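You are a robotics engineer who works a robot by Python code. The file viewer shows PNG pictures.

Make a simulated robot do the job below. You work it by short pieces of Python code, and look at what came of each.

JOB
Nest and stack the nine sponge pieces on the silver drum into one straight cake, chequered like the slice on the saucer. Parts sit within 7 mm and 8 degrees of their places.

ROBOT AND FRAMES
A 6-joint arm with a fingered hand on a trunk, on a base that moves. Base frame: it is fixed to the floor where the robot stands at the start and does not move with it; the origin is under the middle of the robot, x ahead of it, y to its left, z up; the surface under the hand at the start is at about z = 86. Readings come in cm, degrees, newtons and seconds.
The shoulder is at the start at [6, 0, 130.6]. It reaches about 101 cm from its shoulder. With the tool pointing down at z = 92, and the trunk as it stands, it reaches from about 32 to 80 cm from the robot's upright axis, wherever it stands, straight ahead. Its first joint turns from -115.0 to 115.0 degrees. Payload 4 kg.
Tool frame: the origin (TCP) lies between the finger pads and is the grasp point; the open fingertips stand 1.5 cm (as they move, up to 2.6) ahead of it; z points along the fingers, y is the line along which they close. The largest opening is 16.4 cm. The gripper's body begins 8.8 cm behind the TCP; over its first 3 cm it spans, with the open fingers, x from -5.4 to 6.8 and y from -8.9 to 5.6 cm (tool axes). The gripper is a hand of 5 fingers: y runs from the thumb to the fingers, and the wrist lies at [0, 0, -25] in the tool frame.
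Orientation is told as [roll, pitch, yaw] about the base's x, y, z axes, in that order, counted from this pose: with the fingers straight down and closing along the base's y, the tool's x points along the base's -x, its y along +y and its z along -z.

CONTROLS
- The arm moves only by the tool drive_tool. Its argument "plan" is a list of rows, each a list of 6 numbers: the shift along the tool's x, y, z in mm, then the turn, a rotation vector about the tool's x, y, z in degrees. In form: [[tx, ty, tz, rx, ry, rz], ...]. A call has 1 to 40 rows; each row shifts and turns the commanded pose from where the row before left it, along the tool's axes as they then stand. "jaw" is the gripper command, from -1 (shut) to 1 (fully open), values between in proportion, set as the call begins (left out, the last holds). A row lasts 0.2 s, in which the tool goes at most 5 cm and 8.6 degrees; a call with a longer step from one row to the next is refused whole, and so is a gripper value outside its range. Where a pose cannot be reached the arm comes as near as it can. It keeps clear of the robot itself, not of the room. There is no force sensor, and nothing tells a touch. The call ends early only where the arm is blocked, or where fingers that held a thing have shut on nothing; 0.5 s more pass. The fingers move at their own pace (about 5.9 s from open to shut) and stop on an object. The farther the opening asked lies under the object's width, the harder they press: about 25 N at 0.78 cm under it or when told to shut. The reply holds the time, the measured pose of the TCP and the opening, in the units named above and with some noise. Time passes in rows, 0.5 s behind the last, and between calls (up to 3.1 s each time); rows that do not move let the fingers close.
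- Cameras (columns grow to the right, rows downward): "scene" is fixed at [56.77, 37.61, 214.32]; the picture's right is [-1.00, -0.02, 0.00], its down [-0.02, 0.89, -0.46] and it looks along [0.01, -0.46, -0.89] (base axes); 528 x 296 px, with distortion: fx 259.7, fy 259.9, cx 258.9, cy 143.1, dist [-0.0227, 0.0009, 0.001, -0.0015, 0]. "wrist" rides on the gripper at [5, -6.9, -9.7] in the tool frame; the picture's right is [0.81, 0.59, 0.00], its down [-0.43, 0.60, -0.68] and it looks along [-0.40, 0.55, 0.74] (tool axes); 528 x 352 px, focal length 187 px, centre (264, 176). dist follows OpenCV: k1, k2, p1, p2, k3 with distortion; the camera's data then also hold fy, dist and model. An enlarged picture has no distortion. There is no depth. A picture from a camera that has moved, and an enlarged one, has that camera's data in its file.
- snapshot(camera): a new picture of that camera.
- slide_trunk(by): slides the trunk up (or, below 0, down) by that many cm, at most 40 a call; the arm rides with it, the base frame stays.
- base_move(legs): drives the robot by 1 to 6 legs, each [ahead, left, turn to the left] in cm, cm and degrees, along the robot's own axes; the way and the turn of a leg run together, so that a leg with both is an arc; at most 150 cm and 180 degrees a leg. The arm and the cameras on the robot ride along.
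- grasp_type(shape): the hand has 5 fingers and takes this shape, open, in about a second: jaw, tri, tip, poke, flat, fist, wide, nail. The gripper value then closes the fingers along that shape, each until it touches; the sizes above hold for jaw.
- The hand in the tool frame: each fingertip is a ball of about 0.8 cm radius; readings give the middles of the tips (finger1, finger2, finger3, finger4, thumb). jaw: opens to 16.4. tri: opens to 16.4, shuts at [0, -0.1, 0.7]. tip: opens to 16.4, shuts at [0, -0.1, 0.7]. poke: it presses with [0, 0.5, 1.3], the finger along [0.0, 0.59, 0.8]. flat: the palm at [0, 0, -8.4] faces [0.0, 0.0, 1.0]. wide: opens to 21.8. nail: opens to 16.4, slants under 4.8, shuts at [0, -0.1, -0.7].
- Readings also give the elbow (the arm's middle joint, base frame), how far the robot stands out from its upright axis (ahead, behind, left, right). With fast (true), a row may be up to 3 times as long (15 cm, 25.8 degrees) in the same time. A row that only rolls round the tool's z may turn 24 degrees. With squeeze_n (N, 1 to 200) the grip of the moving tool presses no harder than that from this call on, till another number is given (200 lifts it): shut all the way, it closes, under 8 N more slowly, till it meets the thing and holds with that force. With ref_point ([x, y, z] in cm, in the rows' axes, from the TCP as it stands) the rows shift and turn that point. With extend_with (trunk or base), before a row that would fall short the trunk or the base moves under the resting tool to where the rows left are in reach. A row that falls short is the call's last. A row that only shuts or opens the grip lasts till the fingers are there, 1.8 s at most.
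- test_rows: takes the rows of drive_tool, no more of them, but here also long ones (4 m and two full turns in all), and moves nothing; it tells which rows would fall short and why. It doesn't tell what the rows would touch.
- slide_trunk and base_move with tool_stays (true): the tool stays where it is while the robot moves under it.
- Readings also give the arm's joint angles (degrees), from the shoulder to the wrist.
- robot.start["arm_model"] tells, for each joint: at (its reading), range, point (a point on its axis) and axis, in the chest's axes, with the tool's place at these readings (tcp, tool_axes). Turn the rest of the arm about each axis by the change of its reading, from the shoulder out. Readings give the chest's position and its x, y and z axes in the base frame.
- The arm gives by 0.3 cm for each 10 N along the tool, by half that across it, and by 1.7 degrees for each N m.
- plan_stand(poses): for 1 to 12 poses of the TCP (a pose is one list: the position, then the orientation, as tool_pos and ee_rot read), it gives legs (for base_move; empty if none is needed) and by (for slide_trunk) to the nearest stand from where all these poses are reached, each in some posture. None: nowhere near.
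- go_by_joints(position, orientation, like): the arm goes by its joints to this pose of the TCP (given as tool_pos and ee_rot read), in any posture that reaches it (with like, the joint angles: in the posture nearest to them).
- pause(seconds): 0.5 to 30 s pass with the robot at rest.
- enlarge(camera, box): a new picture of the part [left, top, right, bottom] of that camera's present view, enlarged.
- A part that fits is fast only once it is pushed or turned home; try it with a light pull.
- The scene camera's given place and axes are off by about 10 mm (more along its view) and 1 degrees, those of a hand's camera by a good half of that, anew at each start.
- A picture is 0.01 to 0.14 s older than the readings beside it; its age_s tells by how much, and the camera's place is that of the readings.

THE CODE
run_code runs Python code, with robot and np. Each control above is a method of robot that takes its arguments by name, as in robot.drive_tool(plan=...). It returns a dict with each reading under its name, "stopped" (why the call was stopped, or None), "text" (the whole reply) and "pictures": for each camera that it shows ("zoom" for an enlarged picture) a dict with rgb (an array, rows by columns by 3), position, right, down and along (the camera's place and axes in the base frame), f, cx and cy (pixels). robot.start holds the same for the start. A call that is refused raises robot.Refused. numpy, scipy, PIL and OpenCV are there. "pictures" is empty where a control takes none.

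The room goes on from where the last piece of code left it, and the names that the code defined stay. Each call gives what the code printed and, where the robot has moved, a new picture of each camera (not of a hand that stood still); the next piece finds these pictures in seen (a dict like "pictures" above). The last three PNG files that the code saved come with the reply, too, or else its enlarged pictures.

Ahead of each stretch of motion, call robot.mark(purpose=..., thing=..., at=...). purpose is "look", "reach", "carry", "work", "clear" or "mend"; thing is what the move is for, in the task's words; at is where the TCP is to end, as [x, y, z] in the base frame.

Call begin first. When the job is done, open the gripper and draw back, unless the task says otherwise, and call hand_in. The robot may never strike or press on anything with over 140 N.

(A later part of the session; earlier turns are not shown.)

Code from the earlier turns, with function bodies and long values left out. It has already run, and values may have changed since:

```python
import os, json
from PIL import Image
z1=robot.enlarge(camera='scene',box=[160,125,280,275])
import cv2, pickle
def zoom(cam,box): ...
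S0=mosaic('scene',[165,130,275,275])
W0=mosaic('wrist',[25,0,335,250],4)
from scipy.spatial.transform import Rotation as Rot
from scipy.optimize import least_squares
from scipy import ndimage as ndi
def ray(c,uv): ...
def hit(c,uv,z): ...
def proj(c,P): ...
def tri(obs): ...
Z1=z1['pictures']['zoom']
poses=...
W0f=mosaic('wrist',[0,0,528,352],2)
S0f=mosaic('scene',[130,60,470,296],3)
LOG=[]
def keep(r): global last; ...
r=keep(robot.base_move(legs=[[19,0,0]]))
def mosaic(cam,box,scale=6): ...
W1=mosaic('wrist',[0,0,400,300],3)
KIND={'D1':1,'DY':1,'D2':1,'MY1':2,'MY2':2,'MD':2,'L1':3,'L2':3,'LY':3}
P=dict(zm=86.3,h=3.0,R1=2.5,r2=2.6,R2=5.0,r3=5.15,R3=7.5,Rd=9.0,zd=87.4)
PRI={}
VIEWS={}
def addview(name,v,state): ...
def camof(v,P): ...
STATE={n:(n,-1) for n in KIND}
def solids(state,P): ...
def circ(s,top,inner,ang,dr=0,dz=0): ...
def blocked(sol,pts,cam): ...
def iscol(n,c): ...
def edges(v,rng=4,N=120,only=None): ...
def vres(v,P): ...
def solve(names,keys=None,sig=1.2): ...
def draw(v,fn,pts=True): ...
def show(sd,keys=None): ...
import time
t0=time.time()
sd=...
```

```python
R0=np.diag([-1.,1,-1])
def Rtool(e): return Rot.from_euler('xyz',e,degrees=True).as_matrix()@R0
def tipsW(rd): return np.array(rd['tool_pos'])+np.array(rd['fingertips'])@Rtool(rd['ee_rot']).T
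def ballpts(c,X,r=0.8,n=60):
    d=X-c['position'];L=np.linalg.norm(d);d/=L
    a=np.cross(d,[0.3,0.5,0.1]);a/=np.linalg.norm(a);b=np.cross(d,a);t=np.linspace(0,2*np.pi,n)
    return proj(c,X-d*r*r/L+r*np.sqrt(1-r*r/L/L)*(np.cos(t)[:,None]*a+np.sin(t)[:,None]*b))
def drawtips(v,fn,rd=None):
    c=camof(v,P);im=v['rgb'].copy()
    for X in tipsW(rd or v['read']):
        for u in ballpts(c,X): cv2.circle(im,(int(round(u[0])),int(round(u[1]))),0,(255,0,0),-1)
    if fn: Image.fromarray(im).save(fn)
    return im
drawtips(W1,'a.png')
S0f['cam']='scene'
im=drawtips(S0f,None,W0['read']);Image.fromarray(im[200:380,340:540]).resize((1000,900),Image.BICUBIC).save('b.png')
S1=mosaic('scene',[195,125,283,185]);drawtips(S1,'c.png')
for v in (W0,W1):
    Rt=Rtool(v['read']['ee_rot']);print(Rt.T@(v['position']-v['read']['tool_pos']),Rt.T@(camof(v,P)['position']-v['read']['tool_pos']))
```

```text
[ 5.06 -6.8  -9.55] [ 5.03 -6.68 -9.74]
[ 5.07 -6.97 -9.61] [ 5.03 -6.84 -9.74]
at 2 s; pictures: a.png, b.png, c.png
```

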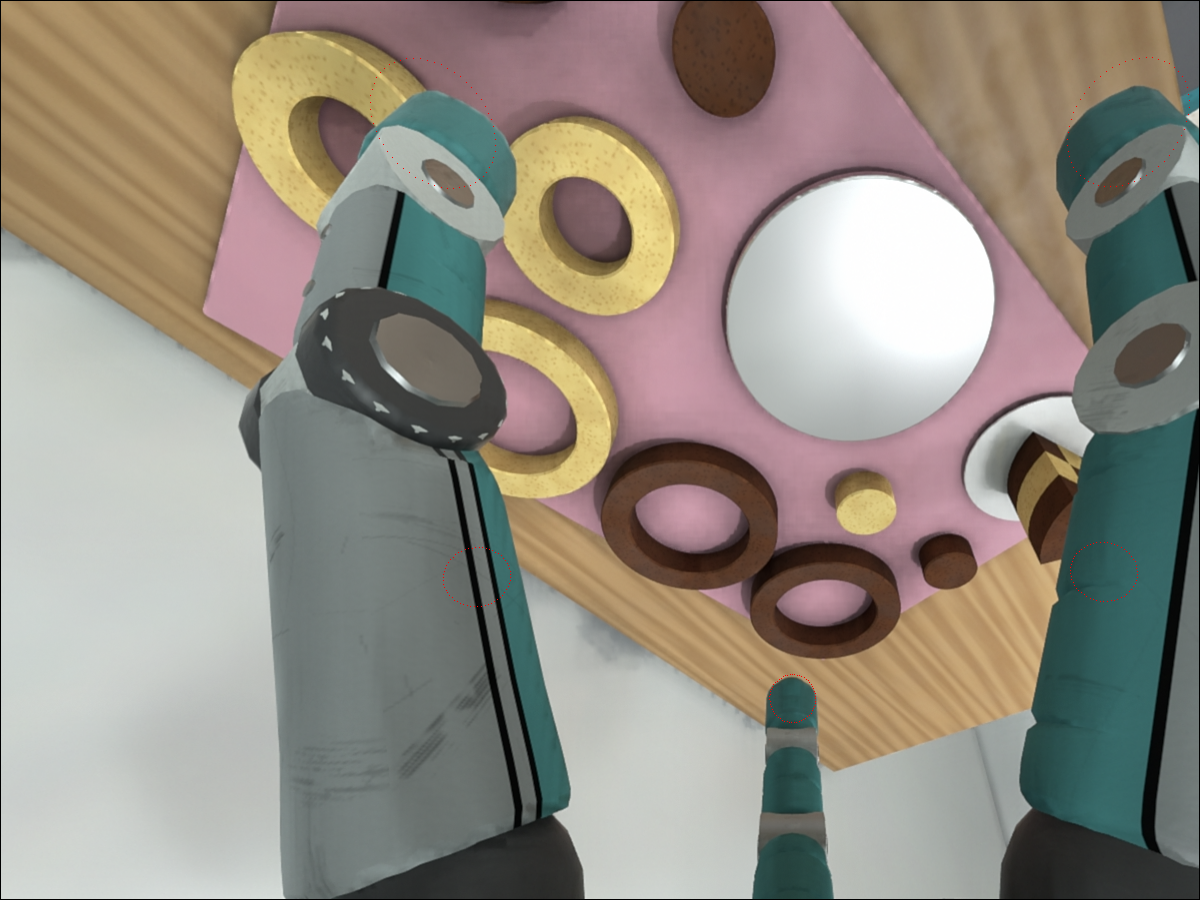

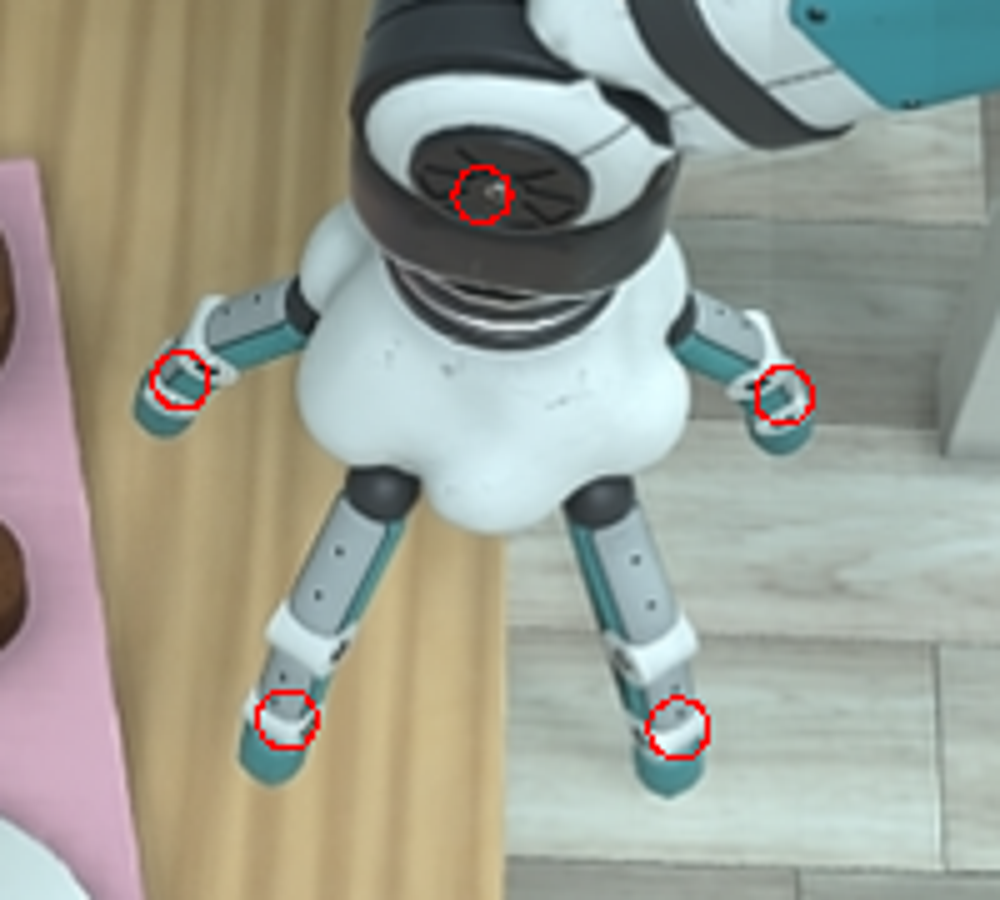

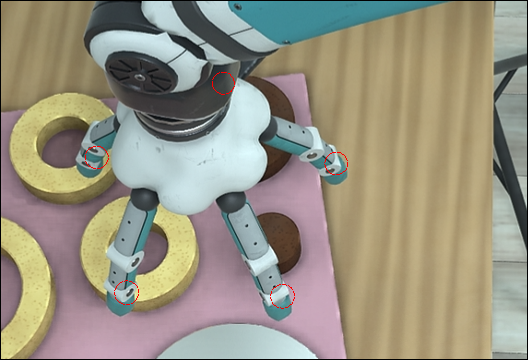

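```python
def isteal(c):
    r,g,b=c[...,0]+1e-3,c[...,1]+1e-3,c[...,2]+1e-3
    return (r/g<0.78)&(b/g>0.85)&(b/g<1.25)&(g>40)
a36=np.radians(36);tl=np.radians(42.6)
RCT=np.stack([[np.cos(a36),np.sin(a36),0],np.cross([-np.sin(a36)*np.sin(tl),np.cos(a36)*np.sin(tl),np.cos(tl)],[np.cos(a36),np.sin(a36),0]),[-np.sin(a36)*np.sin(tl),np.cos(a36)*np.sin(tl),np.cos(tl)]],1)
TCT=np.array([8.5*np.sin(a36),-8.5*np.cos(a36),-9.66])
def toolfromcam(v):
    R=np.stack([v['right'],v['down'],v['along']],1);u,_,vt=np.linalg.svd(R);R=u@vt@RCT.T
    return v['position']-R@TCT,R
def eul(R): return Rot.from_matrix(R@R0).as_euler('xyz',degrees=True)
for v in (W0,W1):
    p,R=toolfromcam(v);print(p,eul(R))
def settips(v,w):
    p,R=toolfromcam(w);v['tips']=p+np.array(w['read']['fingertips'])@R.T;v['tz']=R[:,2]
def tipedges(v,which,rng,span=70):
    c=camof(v,P);img=cv2.GaussianBlur(v['rgb'].astype(np.float32),(0,0),0.8);out=[]
    for i in which:
        X=v['tips'][i];u0=proj(c,X);d=proj(c,X+v['tz']*0.1)-u0;d/=np.linalg.norm(d)
        uv=ballpts(c,X,P['rt'],50);nn=uv-u0;nn/=np.linalg.norm(nn,axis=1)[:,None]
        idx=np.where(nn@d>np.cos(np.radians(span)))[0]
        t=np.arange(-rng-4,rng+4.01,0.25);Q=uv[idx,None]+nn[idx,None]*t[None,:,None]
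        pr=cv2.remap(img,Q[...,0].astype(np.float32),Q[...,1].astype(np.float32),cv2.INTER_CUBIC)
        g=np.linalg.norm(ndi.gaussian_filter1d(pr,2,axis=1,order=1),axis=2)*4
        ic=isteal(pr);good=np.roll(ic,12,1)&~np.roll(ic,-12,1);good[:,:16]=0;good[:,-16:]=0
        good&=(g>=np.roll(g,1,1))&(g>=np.roll(g,-1,1))
        gg=g*good;j=gg.argmax(1);k=np.arange(len(idx));ke=gg[k,j]>5
        if ke.sum(): out.append((i,Q[k,j][ke]))
    v['TE']=out;return [len(o[1]) for o in out]
_vres=vres
def vres(v,P):
    o=_vres(v,P)
    if v.get('TE'):
        c=camof(v,P)
        for i,q in v['TE']:
            d=np.outer((q[:,0]-c['cx'])/c['f'],c['right'])+np.outer((q[:,1]-c['cy'])/c['f'],c['down'])+c['along'];d/=np.linalg.norm(d,axis=1)[:,None]
            o.append((np.linalg.norm(np.cross(d,v['tips'][i]-c['position']),axis=1)-P['rt'])*(8 if v['cam']=='wrist' else 5))
    return o
P['rt']=0.8;PRI['rt']=(0.8,0.02)
settips(W1,W1);settips(S1,W1);settips(S0,W0)
addview('S1',S1,STATE);S1['E']=[]
for rng,sig in ((35,4),(10,2),(5,1.2)):
    print(tipedges(W1,[0,2,4],rng,85),tipedges(S1,[0,1,2,3],min(rng,16)),tipedges(S0,[2,3],min(rng,16)))
    solve(list(VIEWS),sig=sig);sd=solve(list(VIEWS),sig=1.2)
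show(sd)
drawtips(W1,'a.png');drawtips(S1,'c.png')
for n,v in VIEWS.items(): print(n,[np.round(np.median(x),2) for x in vres(v,P)[len(v['E']):]])
print({k:round(P[k],3) for k in P if '_' in k})
```

```text
[ 51.23  -8.13 115.2 ] [0.01 0.03 0.06]
[ 70.08  -8.17 115.25] [-0.07  0.02 -0.05]
[14, 23, 17] [16, 19, 13, 19] [15, 19]
[19, 23, 17] [18, 19, 19, 19] [19, 17]
[16, 23, 18] [18, 19, 19, 19] [19, 17]
zm 87.407(0.099); h 2.509(0.014); R1 2.467(0.009); r2 2.583(0.008); R2 4.955(0.013); r3 5.076(0.015); R3 7.465(0.020); Rd 8.890(0.036); zd 88.376(0.102); L1x 87.738(0.089); L1y 21.875(0.097); L2x 90.705(0.079); L2y 5.697(0.071); LYx 93.655(0.081); LYy -10.463(0.064); MY1x 86.687(0.073); MY1y -24.913(0.065); MY2x 79.212(0.051); MY2y -15.082(0.045); MDx 71.410(0.053); MDy -27.210(0.058); D1x 67.879(0.039); D1y -16.208(0.040); DYx 77.514(0.062); DYy 12.941(0.070); D2x 75.062(0.075); D2y 23.672(0.091); drumx 70.000(0.043); drumy -0.130(0.044); wrist0 -0.055(0.048); wrist1 -0.122(0.054); wrist2 -0.648(0.069); wrist3 0.321(0.056); wrist4 0.174(0.089); wrist5 0.650(0.094); scene0 0.519(0.171); scene1 -0.998(0.163); scene2 1.473(0.255); scene3 0.177(0.076); scene4 -0.316(0.083); scene5 -0.283(0.103); biasW -0.202(0.398); biasY -0.155(0.082); biasD -0.061(0.087); rt 0.815(0.018)
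S0 [np.float64(0.06), np.float64(-0.31)]
W0 []
W1 [np.float64(-0.15), np.float64(-0.05), np.float64(0.09)]
S1 [np.float64(0.1), np.float64(0.51), np.float64(0.26), np.float64(-0.07)]
{'W0_0': -0.035, 'W0_1': 0.019, 'W0_2': -0.013, 'W0_3': -0.023, 'W0_4': -0.073, 'W0_5': 0.007, 'W1_0': 0.035, 'W1_1': -0.02, 'W1_2': 0.01, 'W1_3': 0.026, 'W1_4': 0.075, 'W1_5': -0.0}
at 2 s; pictures: a.png, c.png
```

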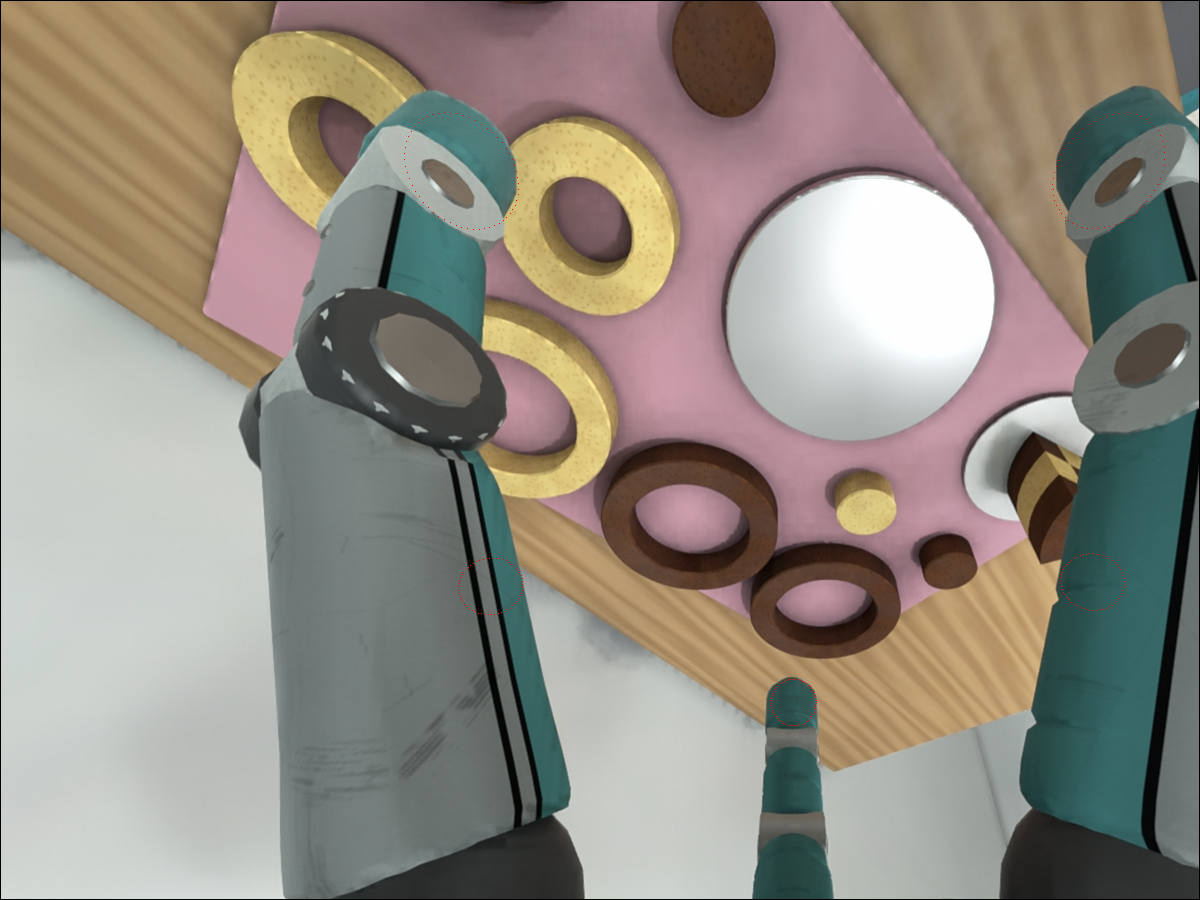

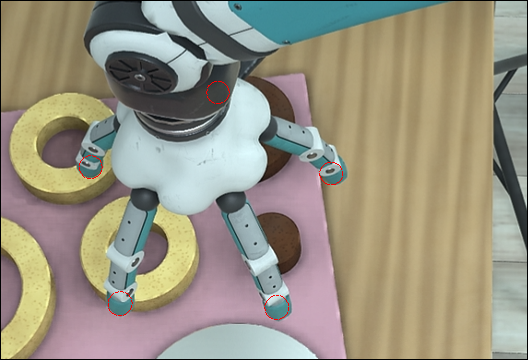

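```python
def xy(k): return np.array([P[k+'x'],P[k+'y']])
TA=np.radians([-18,54,126,198,270])
def clear(n,yaw,gap,state):
    r=gap/2+0.8;T=np.stack([r*np.cos(TA),r*np.sin(TA),0*TA],1)@Rtool([0,0,yaw]).T
    T=T[:,:2]+xy(state[n][0]);m=np.linalg.norm(T-xy('drum'),axis=1).min()-P['Rd']-0.8
    for o,(k,l) in state.items():
        if o!=n and l==-1: m=min(m,np.linalg.norm(T-xy(k),axis=1).min()-P['R%d'%KIND[o]]-0.8)
    return m
OPEN={1:7.0,2:11.6,3:16.4}
st=dict(STATE);ys=np.arange(-36,37,6);print(ys)
for n in ['D1','MY2','L1','DY','MD','LY','D2','MY1','L2']:
    print(n,np.array([clear(n,y,OPEN[KIND[n]],st) for y in ys]));st.pop(n)
def pose(r=None):
    r=r or last
    w=r['pictures'].get('wrist') or robot.snapshot(camera='wrist')['pictures']['wrist']
    p,R=toolfromcam(w);p2=np.array(r['tool_pos']);R2=Rtool(r['ee_rot'])
    return (p+p2)/2,Rot.from_matrix([R,R2]).mean().as_matrix()
def path(pts,blend):
    pts=[np.array(p,float) for p in pts];out=[pts[0]]
    for i in range(1,len(pts)-1):
        a,b,c=pts[i-1:i+2];la,lc=np.linalg.norm(b-a),np.linalg.norm(c-b)
        bl=blend[i-1] if isinstance(blend,(list,tuple)) else blend
        b1,b2=bl if isinstance(bl,(list,tuple)) else (bl,bl)
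        s=b+(a-b)/la*min(b1,la*(1 if i==1 else .5));e=b+(c-b)/lc*min(b2,lc*(1 if i==len(pts)-2 else .5))
        out+=[(1-t)**2*s+2*t*(1-t)*b+t*t*e for t in np.linspace(0,1,30)]
    out.append(pts[-1]);return np.array(out)
def mkrows(p0,Ra,pts,Rb,v=4.0,blend=4,nmin=1,rot=(0,1),ramp=3):
    C=path([p0]+list(pts),blend);s=np.r_[0,np.cumsum(np.linalg.norm(np.diff(C,axis=0),axis=1))];L=s[-1]
    rv=Rot.from_matrix(Ra.T@Rb).as_rotvec();n=nmin
    while True:
        i=np.arange(n)+.5;w=np.minimum(1,np.minimum(i,n-i)/ramp);u=np.r_[0,np.cumsum(w)/w.sum()]
        ur=np.clip((u-rot[0])/(rot[1]-rot[0]),0,1)
        if w.sum()*v>=L and np.diff(ur).max()*np.degrees(np.linalg.norm(rv))<7.5: break
        n+=1
    X=np.stack([np.interp(u*L,s,C[:,k]) for k in range(3)],1);Rs=[Ra@Rot.from_rotvec(rv*t).as_matrix() for t in ur]
    return [[round(float(x),3) for x in np.r_[Rs[i].T@(X[i+1]-X[i])*10,np.degrees(Rot.from_matrix(Rs[i].T@Rs[i+1]).as_rotvec())]] for i in range(n)]
def jaw(g): return float(np.clip(g/16.4*2-1,-1,1))
def go(pts,yaw=None,gap=None,Rb=None,kw={},**k):
    p,R=pose()
    if Rb is None: Rb=R if yaw is None else Rtool([0,0,yaw])
    rows=mkrows(p,R,pts,Rb,**k);a=dict(plan=rows,**kw)
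    if gap is not None: a['jaw']=jaw(gap)
    r=keep(robot.drive_tool(**a));p,R=toolfromcam(r['pictures'].get('wrist') or robot.snapshot(camera='wrist')['pictures']['wrist']);print('  rows',len(rows),'by cam',p,eul(R),'aim',np.array(pts[-1]))
    return r
p,R=pose()
for n in ['D1','LY','L1','MY1','L2']:
    rows=mkrows(p,R,[[*xy(n),102],[*xy(n),89.3]],Rtool([0,0,-20]))
    print(n,robot.test_rows(plan=rows)['text'])
```

```text
[-36 -30 -24 -18 -12  -6   0   6  12  18  24  30  36]
D1 [1.49 1.68 1.92 2.22 2.35 2.06 1.82 1.64 1.48 1.37 1.33 1.38 1.49]
MY2 [-0.    0.04  0.24  0.57  1.01  1.28  1.3   1.44  1.22  0.74  0.36  0.11 -0.  ]
L1 [ 0.93  0.61  0.56  0.82  0.56 -0.05 -0.5  -0.76 -0.81 -0.64 -0.28  0.26  0.93]
DY [1.12 1.09 1.12 1.21 1.37 1.59 1.86 2.17 1.87 1.6  1.38 1.22 1.12]
MD [3.25 3.5  3.86 4.31 4.83 4.75 4.24 3.8  3.46 3.22 3.11 3.11 3.25]
LY [-0.52 -0.78 -0.83 -0.66 -0.29  0.24  0.92  1.69  2.07  1.25  0.53 -0.07 -0.52]
D2 [10.79 10.6  10.46 10.37 10.34 10.37 10.46 10.6  10.79 11.03 11.32 11.03 10.79]
MY1 [14.99 14.56 14.19 13.91 13.71 13.61 13.59 13.67 13.84 14.09 14.43 14.84 14.99]
L2 [5.2  4.48 3.87 3.38 3.04 2.85 2.83 2.98 3.29 3.74 4.33 5.02 5.2 ]
D1 every row is in reach
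fingertips at the last pose, as now bent (base frame): [[58.8, -15.9, 88.7], [65.2, -7.6, 88.7], [75.2, -11.2, 88.7], [74.8, -21.8, 88.7], [64.6, -24.7, 88.7]]
LY every row is in reach
fingertips at the last pose, as now bent (base frame): [[84.5, -10.2, 88.7], [91.0, -1.8, 88.7], [101.0, -5.4, 88.7], [100.5, -16.0, 88.7], [90.4, -18.9, 88.7]]
L1 every row is in reach
fingertips at the last pose, as now bent (base frame): [[78.6, 22.1, 88.7], [85.1, 30.5, 88.7], [95.0, 26.9, 88.7], [94.6, 16.3, 88.7], [84.5, 13.4, 88.7]]
MY1 every row is in reach
fingertips at the last pose, as now bent (base frame): [[77.6, -24.6, 88.7], [84.0, -16.2, 88.7], [94.0, -19.9, 88.7], [93.5, -30.4, 88.7], [83.4, -33.4, 88.7]]
L2 every row is in reach
fingertips at the last pose, as now bent (base frame): [[81.6, 6.0, 88.7], [88.0, 14.4, 88.7], [98.0, 10.7, 88.7], [97.5, 0.2, 88.7], [87.4, -2.8, 88.7]]
at 2 s; pictures: scene, wrist
```

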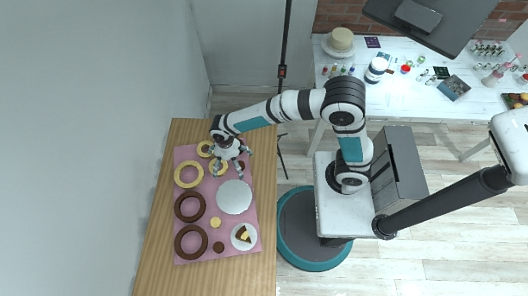

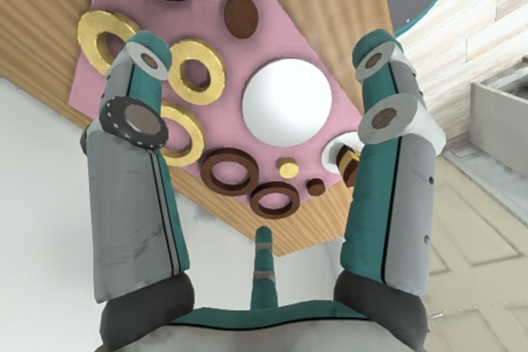

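```python
robot.mark(purpose='reach',thing='dark sponge disc (bottom layer)',at=[*map(float,xy('D1')),90.4])
r=go([[*xy('D1'),102],[*xy('D1'),95]],yaw=-12,gap=7.0,nmin=14,blend=7)
print(r['text'])
def look(name,box=[60,0,470,290],scale=3,state=None):
    v=mosaic('wrist',box,scale);settips(v,v);addview(name,v,state or STATE);return v
v=look('W2')
for rng,sig in ((12,3),(4,1.2)):
    print(edges(v,rng));sd=solve(list(VIEWS),sig=sig)
show(sd);print({k:round(P[k],3) for k in P if '_' in k})
draw(v,'a.png');drawtips(v,'b.png')
S=mosaic('scene',[195,125,283,185]);drawtips(S,'c.png')
```

```text
t 6.0 stop None pos [67.93, -16.18, 95.15] rot [-0.3, 0.1, -11.6] gap 7.11
  rows 14 by cam [ 67.93 -16.14  95.21] [ -0.15   0.02 -11.66] aim [ 67.88 -16.21  95.  ]
time_s: 6.0
tool_pos: [67.93, -16.18, 95.15]
ee_rot: [-0.3, 0.1, -11.6]
finger_gap: 7.11
shape: jaw
fingertips: [[4.17, -1.34, 0.6], [2.57, 3.35, 0.64], [-2.5, 3.43, 0.64], [-4.12, -1.39, 0.63], [0.0, -4.28, 0.6]]
joint angles: [20.6, 39.6, 0.0, 115.6, -0.4, 24.8, -98.6]
elbow: [48.72, -8.98, 155.21]
joints allow a turn about the tool's z of: [270.0, -70.0]
trunk travel left (down, up): [-83.4, 15.6]
robot x, y, heading: [18.51, -0.14, -0.0]
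stands out: [56.6, 32.2, 30.8, 30.8]
chest position: [18.93, -0.06, 130.57]
chest axes: [[1.0, 0.0, -0.0015], [0.0, 1.0, -0.0002], [0.0015, 0.0002, 1.0]]
707
688
zm 87.444(0.080); h 2.537(0.010); R1 2.453(0.006); r2 2.590(0.006); R2 4.938(0.009); r3 5.076(0.012); R3 7.443(0.014); Rd 8.846(0.029); zd 88.478(0.083); L1x 87.661(0.079); L1y 21.863(0.077); L2x 90.647(0.065); L2y 5.716(0.061); LYx 93.621(0.062); LYy -10.415(0.058); MY1x 86.685(0.058); MY1y -24.854(0.054); MY2x 79.208(0.043); MY2y -15.054(0.041); MDx 71.437(0.047); MDy -27.168(0.044); D1x 67.894(0.035); D1y -16.193(0.036); DYx 77.470(0.057); DYy 12.925(0.057); D2x 75.002(0.070); D2y 23.637(0.072); drumx 69.980(0.041); drumy -0.144(0.040); wrist0 -0.100(0.042); wrist1 -0.155(0.050); wrist2 -0.650(0.061); wrist3 0.320(0.043); wrist4 0.267(0.080); wrist5 0.581(0.083); scene0 0.564(0.157); scene1 -0.991(0.151); scene2 1.642(0.188); scene3 0.182(0.071); scene4 -0.356(0.076); scene5 -0.364(0.096); biasW -0.050(0.368); biasY -0.084(0.062); biasD -0.029(0.070); rt 0.815(0.018)
{'W0_0': -0.051, 'W0_1': 0.044, 'W0_2': 0.003, 'W0_3': -0.035, 'W0_4': -0.096, 'W0_5': 0.004, 'W1_0': 0.06, 'W1_1': 0.011, 'W1_2': 0.023, 'W1_3': 0.012, 'W1_4': 0.054, 'W1_5': 0.003, 'W2_0': -0.01, 'W2_1': -0.056, 'W2_2': -0.029, 'W2_3': 0.026, 'W2_4': 0.045, 'W2_5': -0.002}
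at 6 s; pictures: scene, wrist, a.png, b.png, c.png
```

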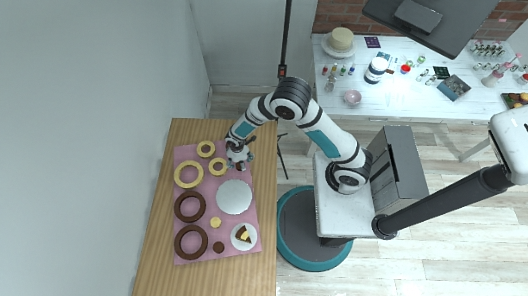

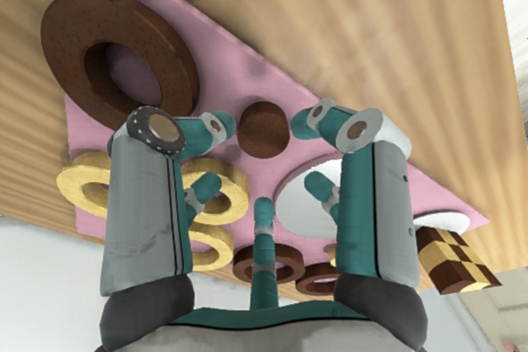

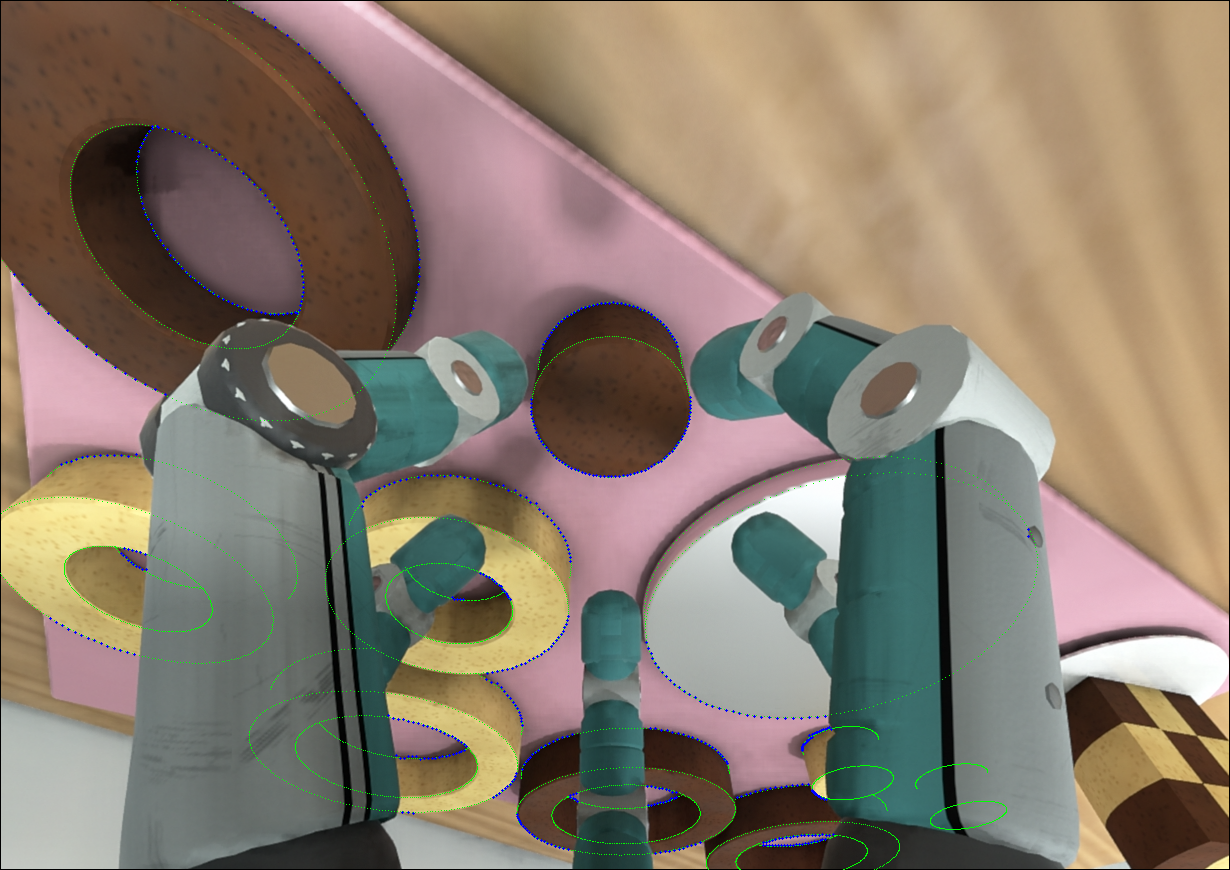

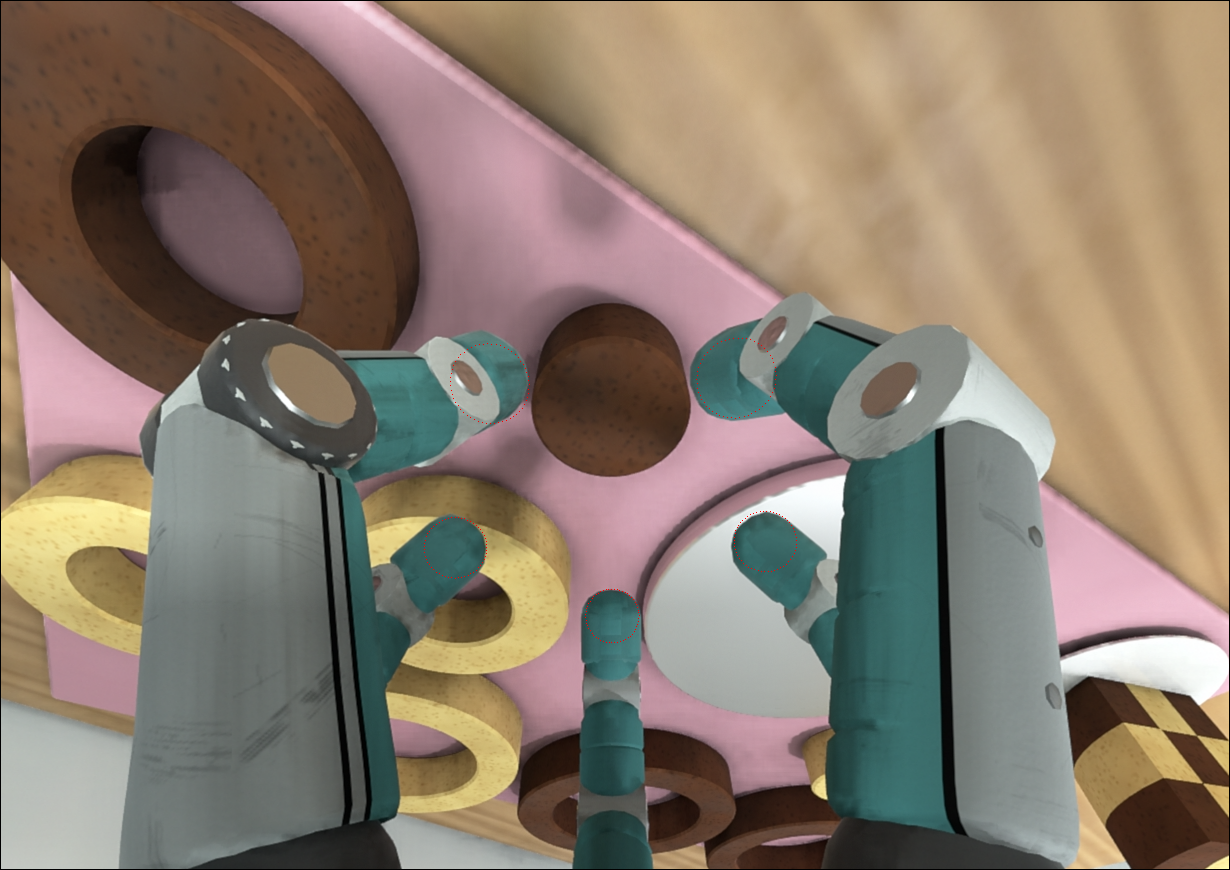

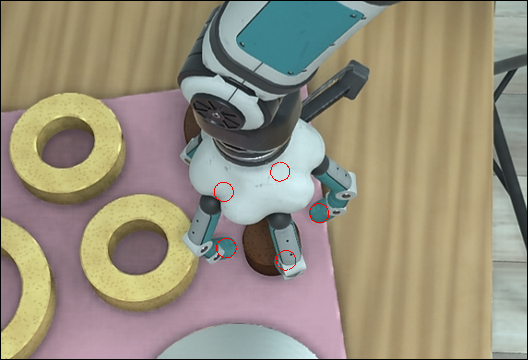

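```python
for k in ('c10','c11','c00','c01'): P[k]=0.1;PRI[k]=(0.1,0.2)
def _vres(v,P):
    c=camof(v,P);sol=solids(v['state'],P);o=[]
    for n,top,inner,a,q,nn in v['E']:
        ch=0 if n=='drum' else P['c%d%d'%(top,inner)]
        r1=((proj(c,circ(sol[n],top,inner,a,-ch,0))-q)*nn).sum(1)
        r2=((proj(c,circ(sol[n],top,inner,a,0,-ch if top else ch))-q)*nn).sum(1)
        o.append(np.maximum(r1,r2)+P['bias'+('W' if n=='drum' else 'Y' if 'Y' in n else 'D')])
    return o
v=VIEWS['W2'];print(tipedges(v,[0,1,2,3,4],5,60))
for i in range(2): sd=solve(list(VIEWS),sig=0.8)
show(sd);print({k:round(P[k],3) for k in P if '_' in k})
for n,w in VIEWS.items(): print(n,np.median(np.abs(np.concatenate(vres(w,P)))))
def knuckle(v,uv,az,off=0.9):
    c=camof(v,P);p,R=toolfromcam(v);o=R.T@(c['position']-p);d=R.T@ray(c,uv)
    a=np.radians(az);n=np.array([-np.sin(a),np.cos(a),0]);n*=np.sign(n@o)
    X=o+d*(off-n@o)/(n@d);return X@[np.cos(a),np.sin(a),0],X[2]
print(knuckle(v,(772,332),-18),knuckle(v,(890,390),-18),knuckle(v,(466,377),270),knuckle(v,(310,385),270))
print(knuckle(W1,(1120,182),-18),knuckle(W1,(1152,355),-18))
Z=mosaic('wrist',[60,0,300,170],5);Z['state']=STATE;Z['name']='W2';draw(Z,'a.png')
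```

```text
[16, 17, 11, 7]
zm 87.371(0.052); h 2.746(0.018); R1 2.461(0.004); r2 2.571(0.005); R2 4.943(0.006); r3 5.055(0.008); R3 7.443(0.010); Rd 8.837(0.023); zd 88.508(0.051); L1x 87.625(0.057); L1y 21.821(0.059); L2x 90.609(0.046); L2y 5.702(0.047); LYx 93.582(0.043); LYy -10.400(0.042); MY1x 86.659(0.040); MY1y -24.819(0.035); MY2x 79.191(0.029); MY2y -15.036(0.027); MDx 71.431(0.031); MDy -27.135(0.026); D1x 67.893(0.022); D1y -16.175(0.022); DYx 77.455(0.041); DYy 12.901(0.043); D2x 74.987(0.052); D2y 23.591(0.053); drumx 69.977(0.028); drumy -0.150(0.029); wrist0 -0.087(0.032); wrist1 -0.149(0.035); wrist2 -0.626(0.048); wrist3 0.312(0.041); wrist4 0.250(0.064); wrist5 0.560(0.066); scene0 0.553(0.110); scene1 -0.949(0.106); scene2 1.811(0.140); scene3 0.193(0.048); scene4 -0.359(0.052); scene5 -0.366(0.072); biasW -0.080(0.307); biasY -0.129(0.043); biasD -0.090(0.048); rt 0.824(0.016); c10 0.127(0.018); c11 0.124(0.019); c00 0.137(0.022); c01 0.150(0.023)
{'W0_0': -0.065, 'W0_1': 0.042, 'W0_2': 0.015, 'W0_3': -0.032, 'W0_4': -0.095, 'W0_5': 0.012, 'W1_0': 0.062, 'W1_1': 0.001, 'W1_2': 0.026, 'W1_3': 0.017, 'W1_4': 0.065, 'W1_5': 0.01, 'W2_0': 0.003, 'W2_1': -0.044, 'W2_2': -0.045, 'W2_3': 0.018, 'W2_4': 0.032, 'W2_5': -0.017}
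S0 0.16419881756951343
W0 0.13659867596156547
W1 0.15454820891597013
S1 0.32572682907734296
W2 0.18288749762712253
(np.float64(5.7808572371784415), np.float64(-0.933584220634442)) (np.float64(6.643699148265668), np.float64(-4.197224026750528)) (np.float64(5.275193121785538), np.float64(-1.6360307971448922)) (np.float64(6.923200492206552), np.float64(-4.392913737245649))
(np.float64(8.533634714322625), np.float64(-1.7102256018946154)) (np.float64(7.3944506156487675), np.float64(-4.7419139769617775))
at 6 s; pictures: a.png
```

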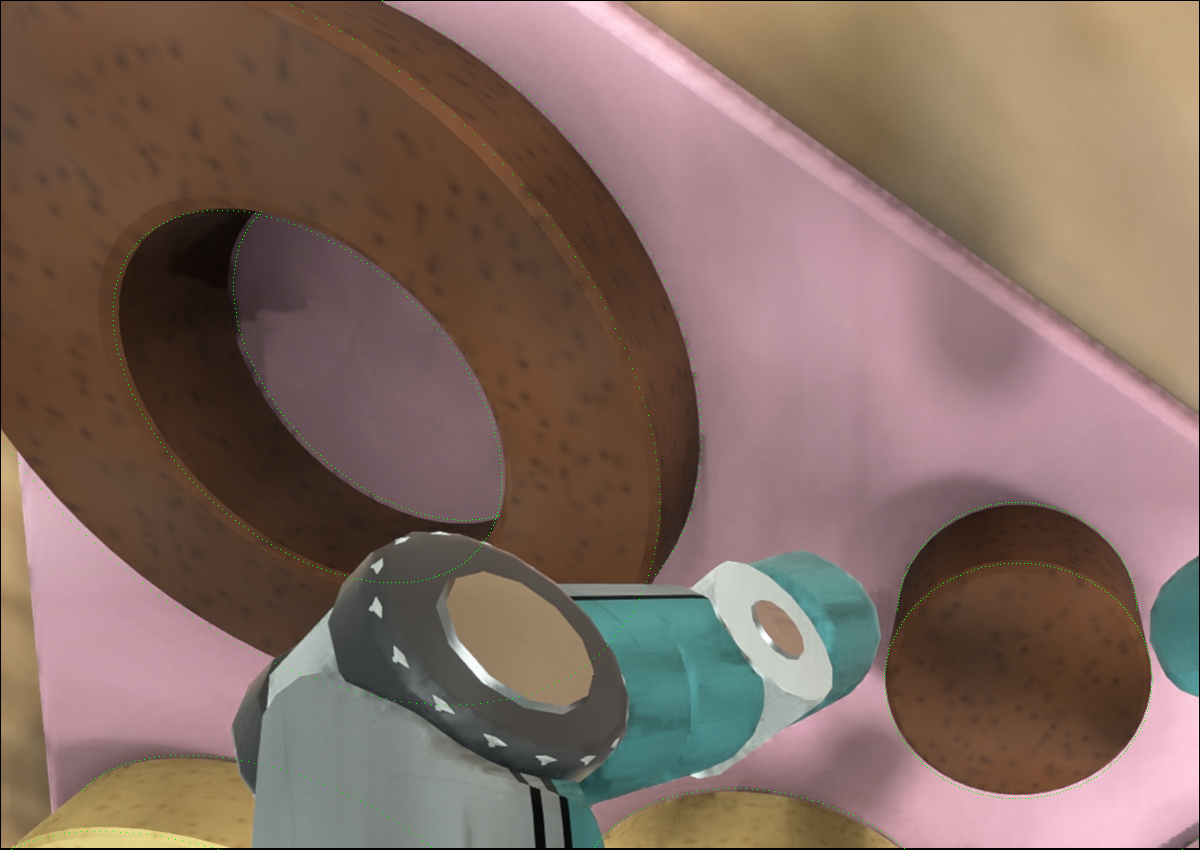

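```python
def zgrip(z0): return z0+P['h']/2+0.7
r=go([[*xy('D1'),zgrip(P['zm'])]],yaw=-12,gap=6.4,v=2.5,ramp=2)
def shut(n=10):
    r=keep(robot.drive_tool(plan=[[0]*6],jaw=-1,squeeze_n=n));print(r['fingertips']);return r
r=shut();print(r['text'])
def free(n,key,z,xy0):
    P[key+'x'],P[key+'y']=map(float,xy0);P[key+'z']=z;P[key+'a']=P[key+'b']=0.
    PRI[key+'a']=PRI[key+'b']=(0,2.)
    st=dict(STATE);st[n]=(key,'free');return st
v=look('W3',state=free('D1','g1',P['zm'],xy('D1')))
for rng,sig in ((12,3),(4,0.8)):
    print(edges(v,rng));sd=solve(['W3'],keys=['g1'+c for c in 'xyzab']+['W3_%d'%i for i in range(6)],sig=sig)
show(sd);draw(v,'a.png')
```

```text
t 7.4 stop None pos [67.62, -16.32, 89.7] rot [0.5, -0.2, -12.1] gap 6.51
  rows 5 by cam [ 67.55 -16.3   89.56] [  0.35  -0.05 -12.07] aim [ 67.89 -16.18  89.44]
t 9.3 stop None pos [67.61, -16.31, 89.7] rot [0.5, -0.2, -12.1] gap 4.58
[[2.79, -0.91, 0.64], [1.85, 2.55, 0.65], [-1.78, 2.47, 0.64], [-2.78, -0.88, 0.61], [0.02, -2.88, 0.58]]
time_s: 9.3
tool_pos: [67.61, -16.31, 89.7]
ee_rot: [0.5, -0.2, -12.1]
finger_gap: 4.58
shape: jaw
fingertips: [[2.79, -0.91, 0.64], [1.85, 2.55, 0.65], [-1.78, 2.47, 0.64], [-2.78, -0.88, 0.61], [0.02, -2.88, 0.58]]
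joint angles: [21.2, 47.5, 0.0, 113.2, 1.3, 19.2, -100.3]
elbow: [51.53, -10.38, 151.57]
joints allow a turn about the tool's z of: [270.0, -70.0]
trunk travel left (down, up): [-83.4, 15.6]
robot x, y, heading: [18.51, -0.14, -0.0]
stands out: [55.5, 32.2, 30.8, 30.8]
chest position: [18.94, -0.06, 130.57]
chest axes: [[1.0, 0.0001, -0.0016], [-0.0001, 1.0, -0.0001], [0.0016, 0.0001, 1.0]]
376
353
g1x 67.635(0.016); g1y -16.197(0.015); g1z 87.366(0.015); g1a 0.401(0.406); g1b -0.272(0.424)
at 9 s; pictures: scene, wrist, a.png
```

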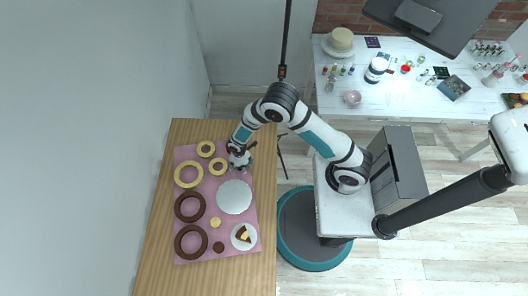

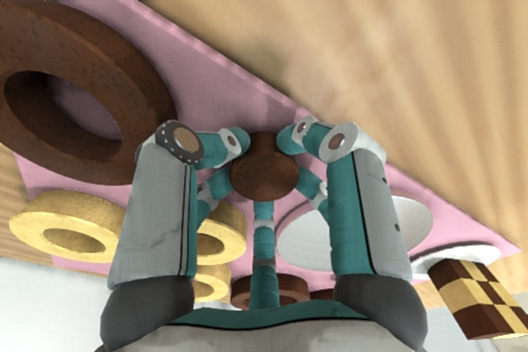

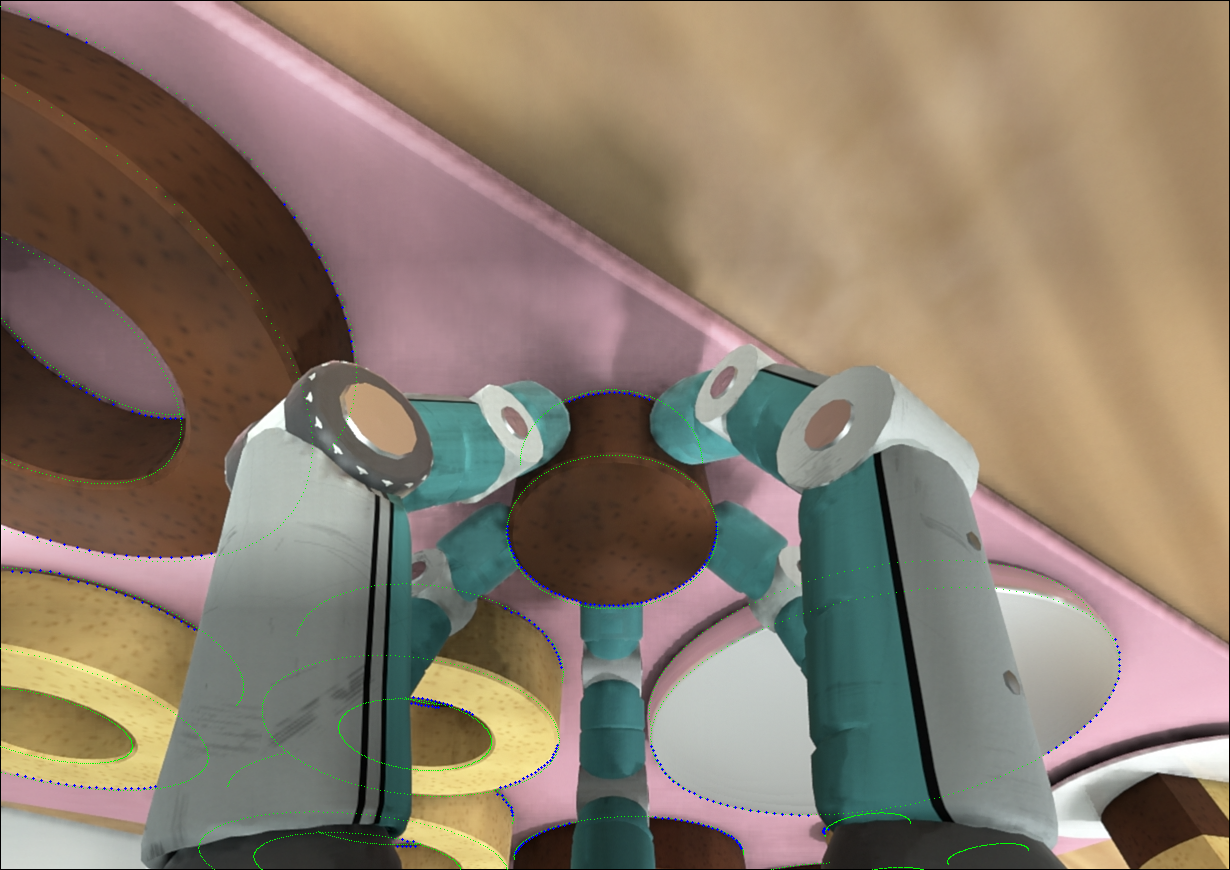

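```python
t=robot.test_rows(plan=[[0]*6]);print(t)
import re
def cmdpose(n=10):
    T=np.array(last['fingertips']);A=[];B=[];g=np.random.default_rng(0)
    for i in range(n):
        d=g.uniform(-3,3,3)
        t=robot.test_rows(plan=[[*map(float,d),0,0,0]])['text']
        B.append(np.array(json.loads(re.search(r'\[\[.*\]\]',t).group(0))));A.append(T+d/10)
    A=np.concatenate(A);B=np.concatenate(B)
    R=Rot.align_vectors(B-B.mean(0),A-A.mean(0))[0].as_matrix()
    return B.mean(0)-R@A.mean(0),R
p,R=cmdpose();print(p,eul(R))
AM=robot.start['arm_model']
def fk(rd):
    q=np.array(rd['joint angles'])-AM['at'];p=np.array(AM['tcp']);R=np.array(AM['tool_axes']).T
    for i in range(6,-1,-1):
        M=Rot.from_rotvec(np.array(AM['axis'][i])*np.radians(q[i])).as_matrix();c=np.array(AM['point'][i]);p=c+M@(p-c);R=M@R
    C=np.array(rd['chest axes']).T
    return np.array(rd['chest position'])+C@p,C@R
for rd in LOG:
    p,R=fk(rd);print(p,eul(R),rd['tool_pos'],rd['ee_rot'])
P['fs']=0.;PRI['fs']=(0,0.01)
_camof=camof
def camof(v,P):
    c=_camof(v,P)
    if v['cam']=='wrist': c['f']=c['f']*(1+P['fs'])
    return c
for i in range(2): sd=solve(list(VIEWS),sig=0.8)
show(sd);print({k:round(P[k],3) for k in P if '_' in k})
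```

```text
{'stopped': None, 'text': 'every row is in reach\nfingertips at the last pose, as now bent (base frame): [[64.8, -16.5, 88.8], [66.5, -13.4, 88.8], [70.0, -14.1, 88.8], [70.2, -17.7, 88.8], [67.1, -19.0, 88.8]]', 'every row is in reach': '', 'fingertips at the last pose, as now bent (base frame)': [[64.8, -16.5, 88.8], [66.5, -13.4, 88.8], [70.0, -14.1, 88.8], [70.2, -17.7, 88.8], [67.1, -19.0, 88.8]], 'pictures': {}}
[ 67.7  -16.23  89.39] [  1.09   0.27 -12.4 ]
[ 69.89  -8.09 115.27] [-0.06  0.14  0.07] [70.13, -8.08, 115.29] [-0.1, 0.1, 0.0]
[ 67.77 -16.37  95.21] [ -0.15   0.05 -11.63] [67.93, -16.18, 95.15] [-0.3, 0.1, -11.6]
[ 67.46 -16.48  89.66] [  0.43  -0.14 -12.12] [67.62, -16.32, 89.7] [0.5, -0.2, -12.1]
[ 67.46 -16.47  89.66] [  0.43  -0.14 -12.12] [67.61, -16.31, 89.7] [0.5, -0.2, -12.1]
zm 87.383(0.049); h 2.724(0.013); R1 2.462(0.004); r2 2.576(0.004); R2 4.946(0.006); r3 5.067(0.008); R3 7.452(0.010); Rd 8.862(0.018); zd 88.518(0.048); L1x 87.655(0.056); L1y 21.871(0.055); L2x 90.645(0.045); L2y 5.729(0.045); LYx 93.627(0.042); LYy -10.393(0.042); MY1x 86.695(0.039); MY1y -24.831(0.035); MY2x 79.215(0.028); MY2y -15.036(0.027); MDx 71.446(0.030); MDy -27.148(0.026); D1x 67.902(0.022); D1y -16.176(0.021); DYx 77.472(0.041); DYy 12.936(0.040); D2x 74.997(0.051); D2y 23.641(0.050); drumx 69.979(0.027); drumy -0.138(0.028); wrist0 -0.074(0.030); wrist1 -0.139(0.033); wrist2 -0.637(0.049); wrist3 0.276(0.037); wrist4 0.234(0.061); wrist5 0.561(0.062); scene0 0.641(0.118); scene1 -0.998(0.105); scene2 1.672(0.133); scene3 0.175(0.048); scene4 -0.393(0.055); scene5 -0.365(0.071); biasW -0.420(0.235); biasY -0.111(0.042); biasD -0.061(0.047); rt 0.823(0.016); c10 0.140(0.014); c11 0.133(0.016); c00 0.098(0.017); c01 0.107(0.018); g1x 67.625(0.028);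 g1y -16.208(0.027); g1z 87.401(0.053); g1a 0.324(0.422); g1b -0.163(0.438); fs -0.001(0.001)
{'W0_0': -0.064, 'W0_1': 0.033, 'W0_2': 0.024, 'W0_3': 0.002, 'W0_4': -0.075, 'W0_5': 0.001, 'W1_0': 0.05, 'W1_1': 0.0, 'W1_2': 0.041, 'W1_3': 0.046, 'W1_4': 0.079, 'W1_5': -0.005, 'W2_0': -0.016, 'W2_1': -0.065, 'W2_2': -0.022, 'W2_3': 0.041, 'W2_4': 0.045, 'W2_5': -0.024, 'W3_0': 0.03, 'W3_1': 0.032, 'W3_2': -0.046, 'W3_3': -0.086, 'W3_4': -0.047, 'W3_5': 0.033}
at 9 s; pictures: scene, wrist
```

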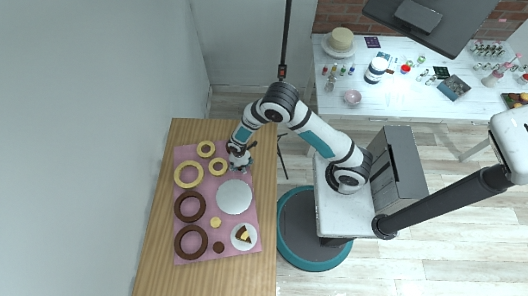

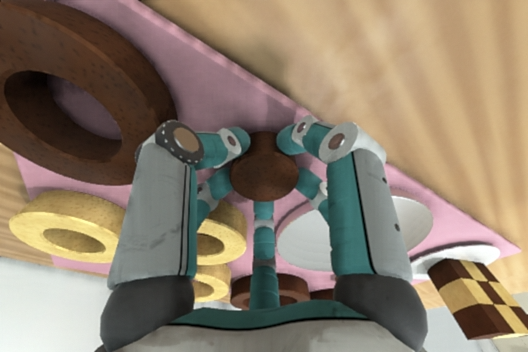

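```python
def cmdpos(R,n=12):
    T=np.array(last['fingertips']);o=[]
    for i in range(n):
        d=R.T@(np.ones(3)*(i+.5)/n)
        B=np.array(robot.test_rows(plan=[[*map(float,d),0,0,0]])['fingertips at the last pose, as now bent (base frame)'])
        o.append((B-(T+d/10)@R.T).mean(0))
    return np.mean(o,0)
CR=Rtool([0.32,-0.10,-12.35]);CP=cmdpos(CR);print(CP)
def go(pts,yaw=None,gap=None,Rb=None,kw={},**k):
    global CP,CR
    if Rb is None: Rb=CR if yaw is None else Rtool([0,0,yaw])
    rows=mkrows(CP,CR,pts,Rb,**k);a=dict(plan=rows,**kw)
    if gap is not None: a['jaw']=jaw(gap)
    r=keep(robot.drive_tool(**a));CP=np.array(pts[-1],float);CR=Rb
    print('  rows',len(rows),'aim',CP)
    if r['stopped']: print(r['text']);raise RuntimeError('stopped')
    return r
def vtool(v):
    Q=dict(P);Q.update({'wrist%d'%i:0 for i in range(6)});return toolfromcam(camof(v,Q))
def inhand(v,n):
    p,R=vtool(v);s=solids(v['state'],P)[n];return R.T@(s[0]-p),R.T@s[1]
def fit(v,keys,stages=((12,3),(4,0.8))):
    n=v['name']
    for rng,sig in stages:
        ne=edges(v,rng);sd=solve([n],keys=list(keys)+[n+'_%d'%i for i in range(6)],sig=sig)
    p,R=vtool(v);print(n,'edges',ne,'med',round(float(np.median(np.abs(np.concatenate(vres(v,P))))),2),'tool by vision',p,eul(R),'minus cmd',p-CP);show(sd)
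    return sd
cnt=[3]
def lookheld(n,guess,extra=(),**k):
    cnt[0]+=1;key='g%d'%cnt[0]
    v=look('W%d'%cnt[0],state=free(n,key,float(guess[2]),guess[:2]),**k)
    fit(v,[key+c for c in 'xyzab']+list(extra));v['key']=key
    o,M=inhand(v,n);print('  in hand',o,'tilt',np.degrees(M[:2,2]));draw(v,'a.png');return v,o
off,M=inhand(VIEWS['W3'],'D1');print(off,vtool(VIEWS['W3'])[0]-CP)
def tcpfor(c,z,yaw,off): return np.r_[c,z]-Rtool([0,0,yaw])@off
T=tcpfor(xy('drum'),P['zd'],-4,off)
robot.mark(purpose='carry',thing='dark sponge disc (bottom layer)',at=T.tolist())
r=go([[*CP[:2],T[2]+4.5],T+[0,0,4.5],T+[0,0,0.6]],yaw=-4,v=3.2,blend=[(3.5,5),(5,2.5)])
v,off=lookheld('D1',CP+CR@off);print(cmdpos(CR)-CP)
```

```text
[ 67.7  -16.23  89.4 ]
[-0.07  0.07  2.22] [-0.16 -0.05  0.23]
t 12.0 stop None pos [69.94, -0.17, 91.31] rot [-0.1, -0.3, -4.1] gap 4.58
  rows 11 aim [69.9  -0.2  91.34]
W4 edges 420 med 0.23 tool by vision [69.85 -0.3  91.37] [-0.11 -0.24 -4.07] minus cmd [-0.05 -0.1   0.03]
g4x 69.942(0.015); g4y -0.230(0.016); g4z 89.148(0.015); g4a 0.125(0.428); g4b 0.152(0.399)
  in hand [-0.07  0.08  2.23] tilt [-0.4  -0.23]
[ 0.01 -0.   -0.02]
at 12 s; pictures: scene, wrist, a.png
```

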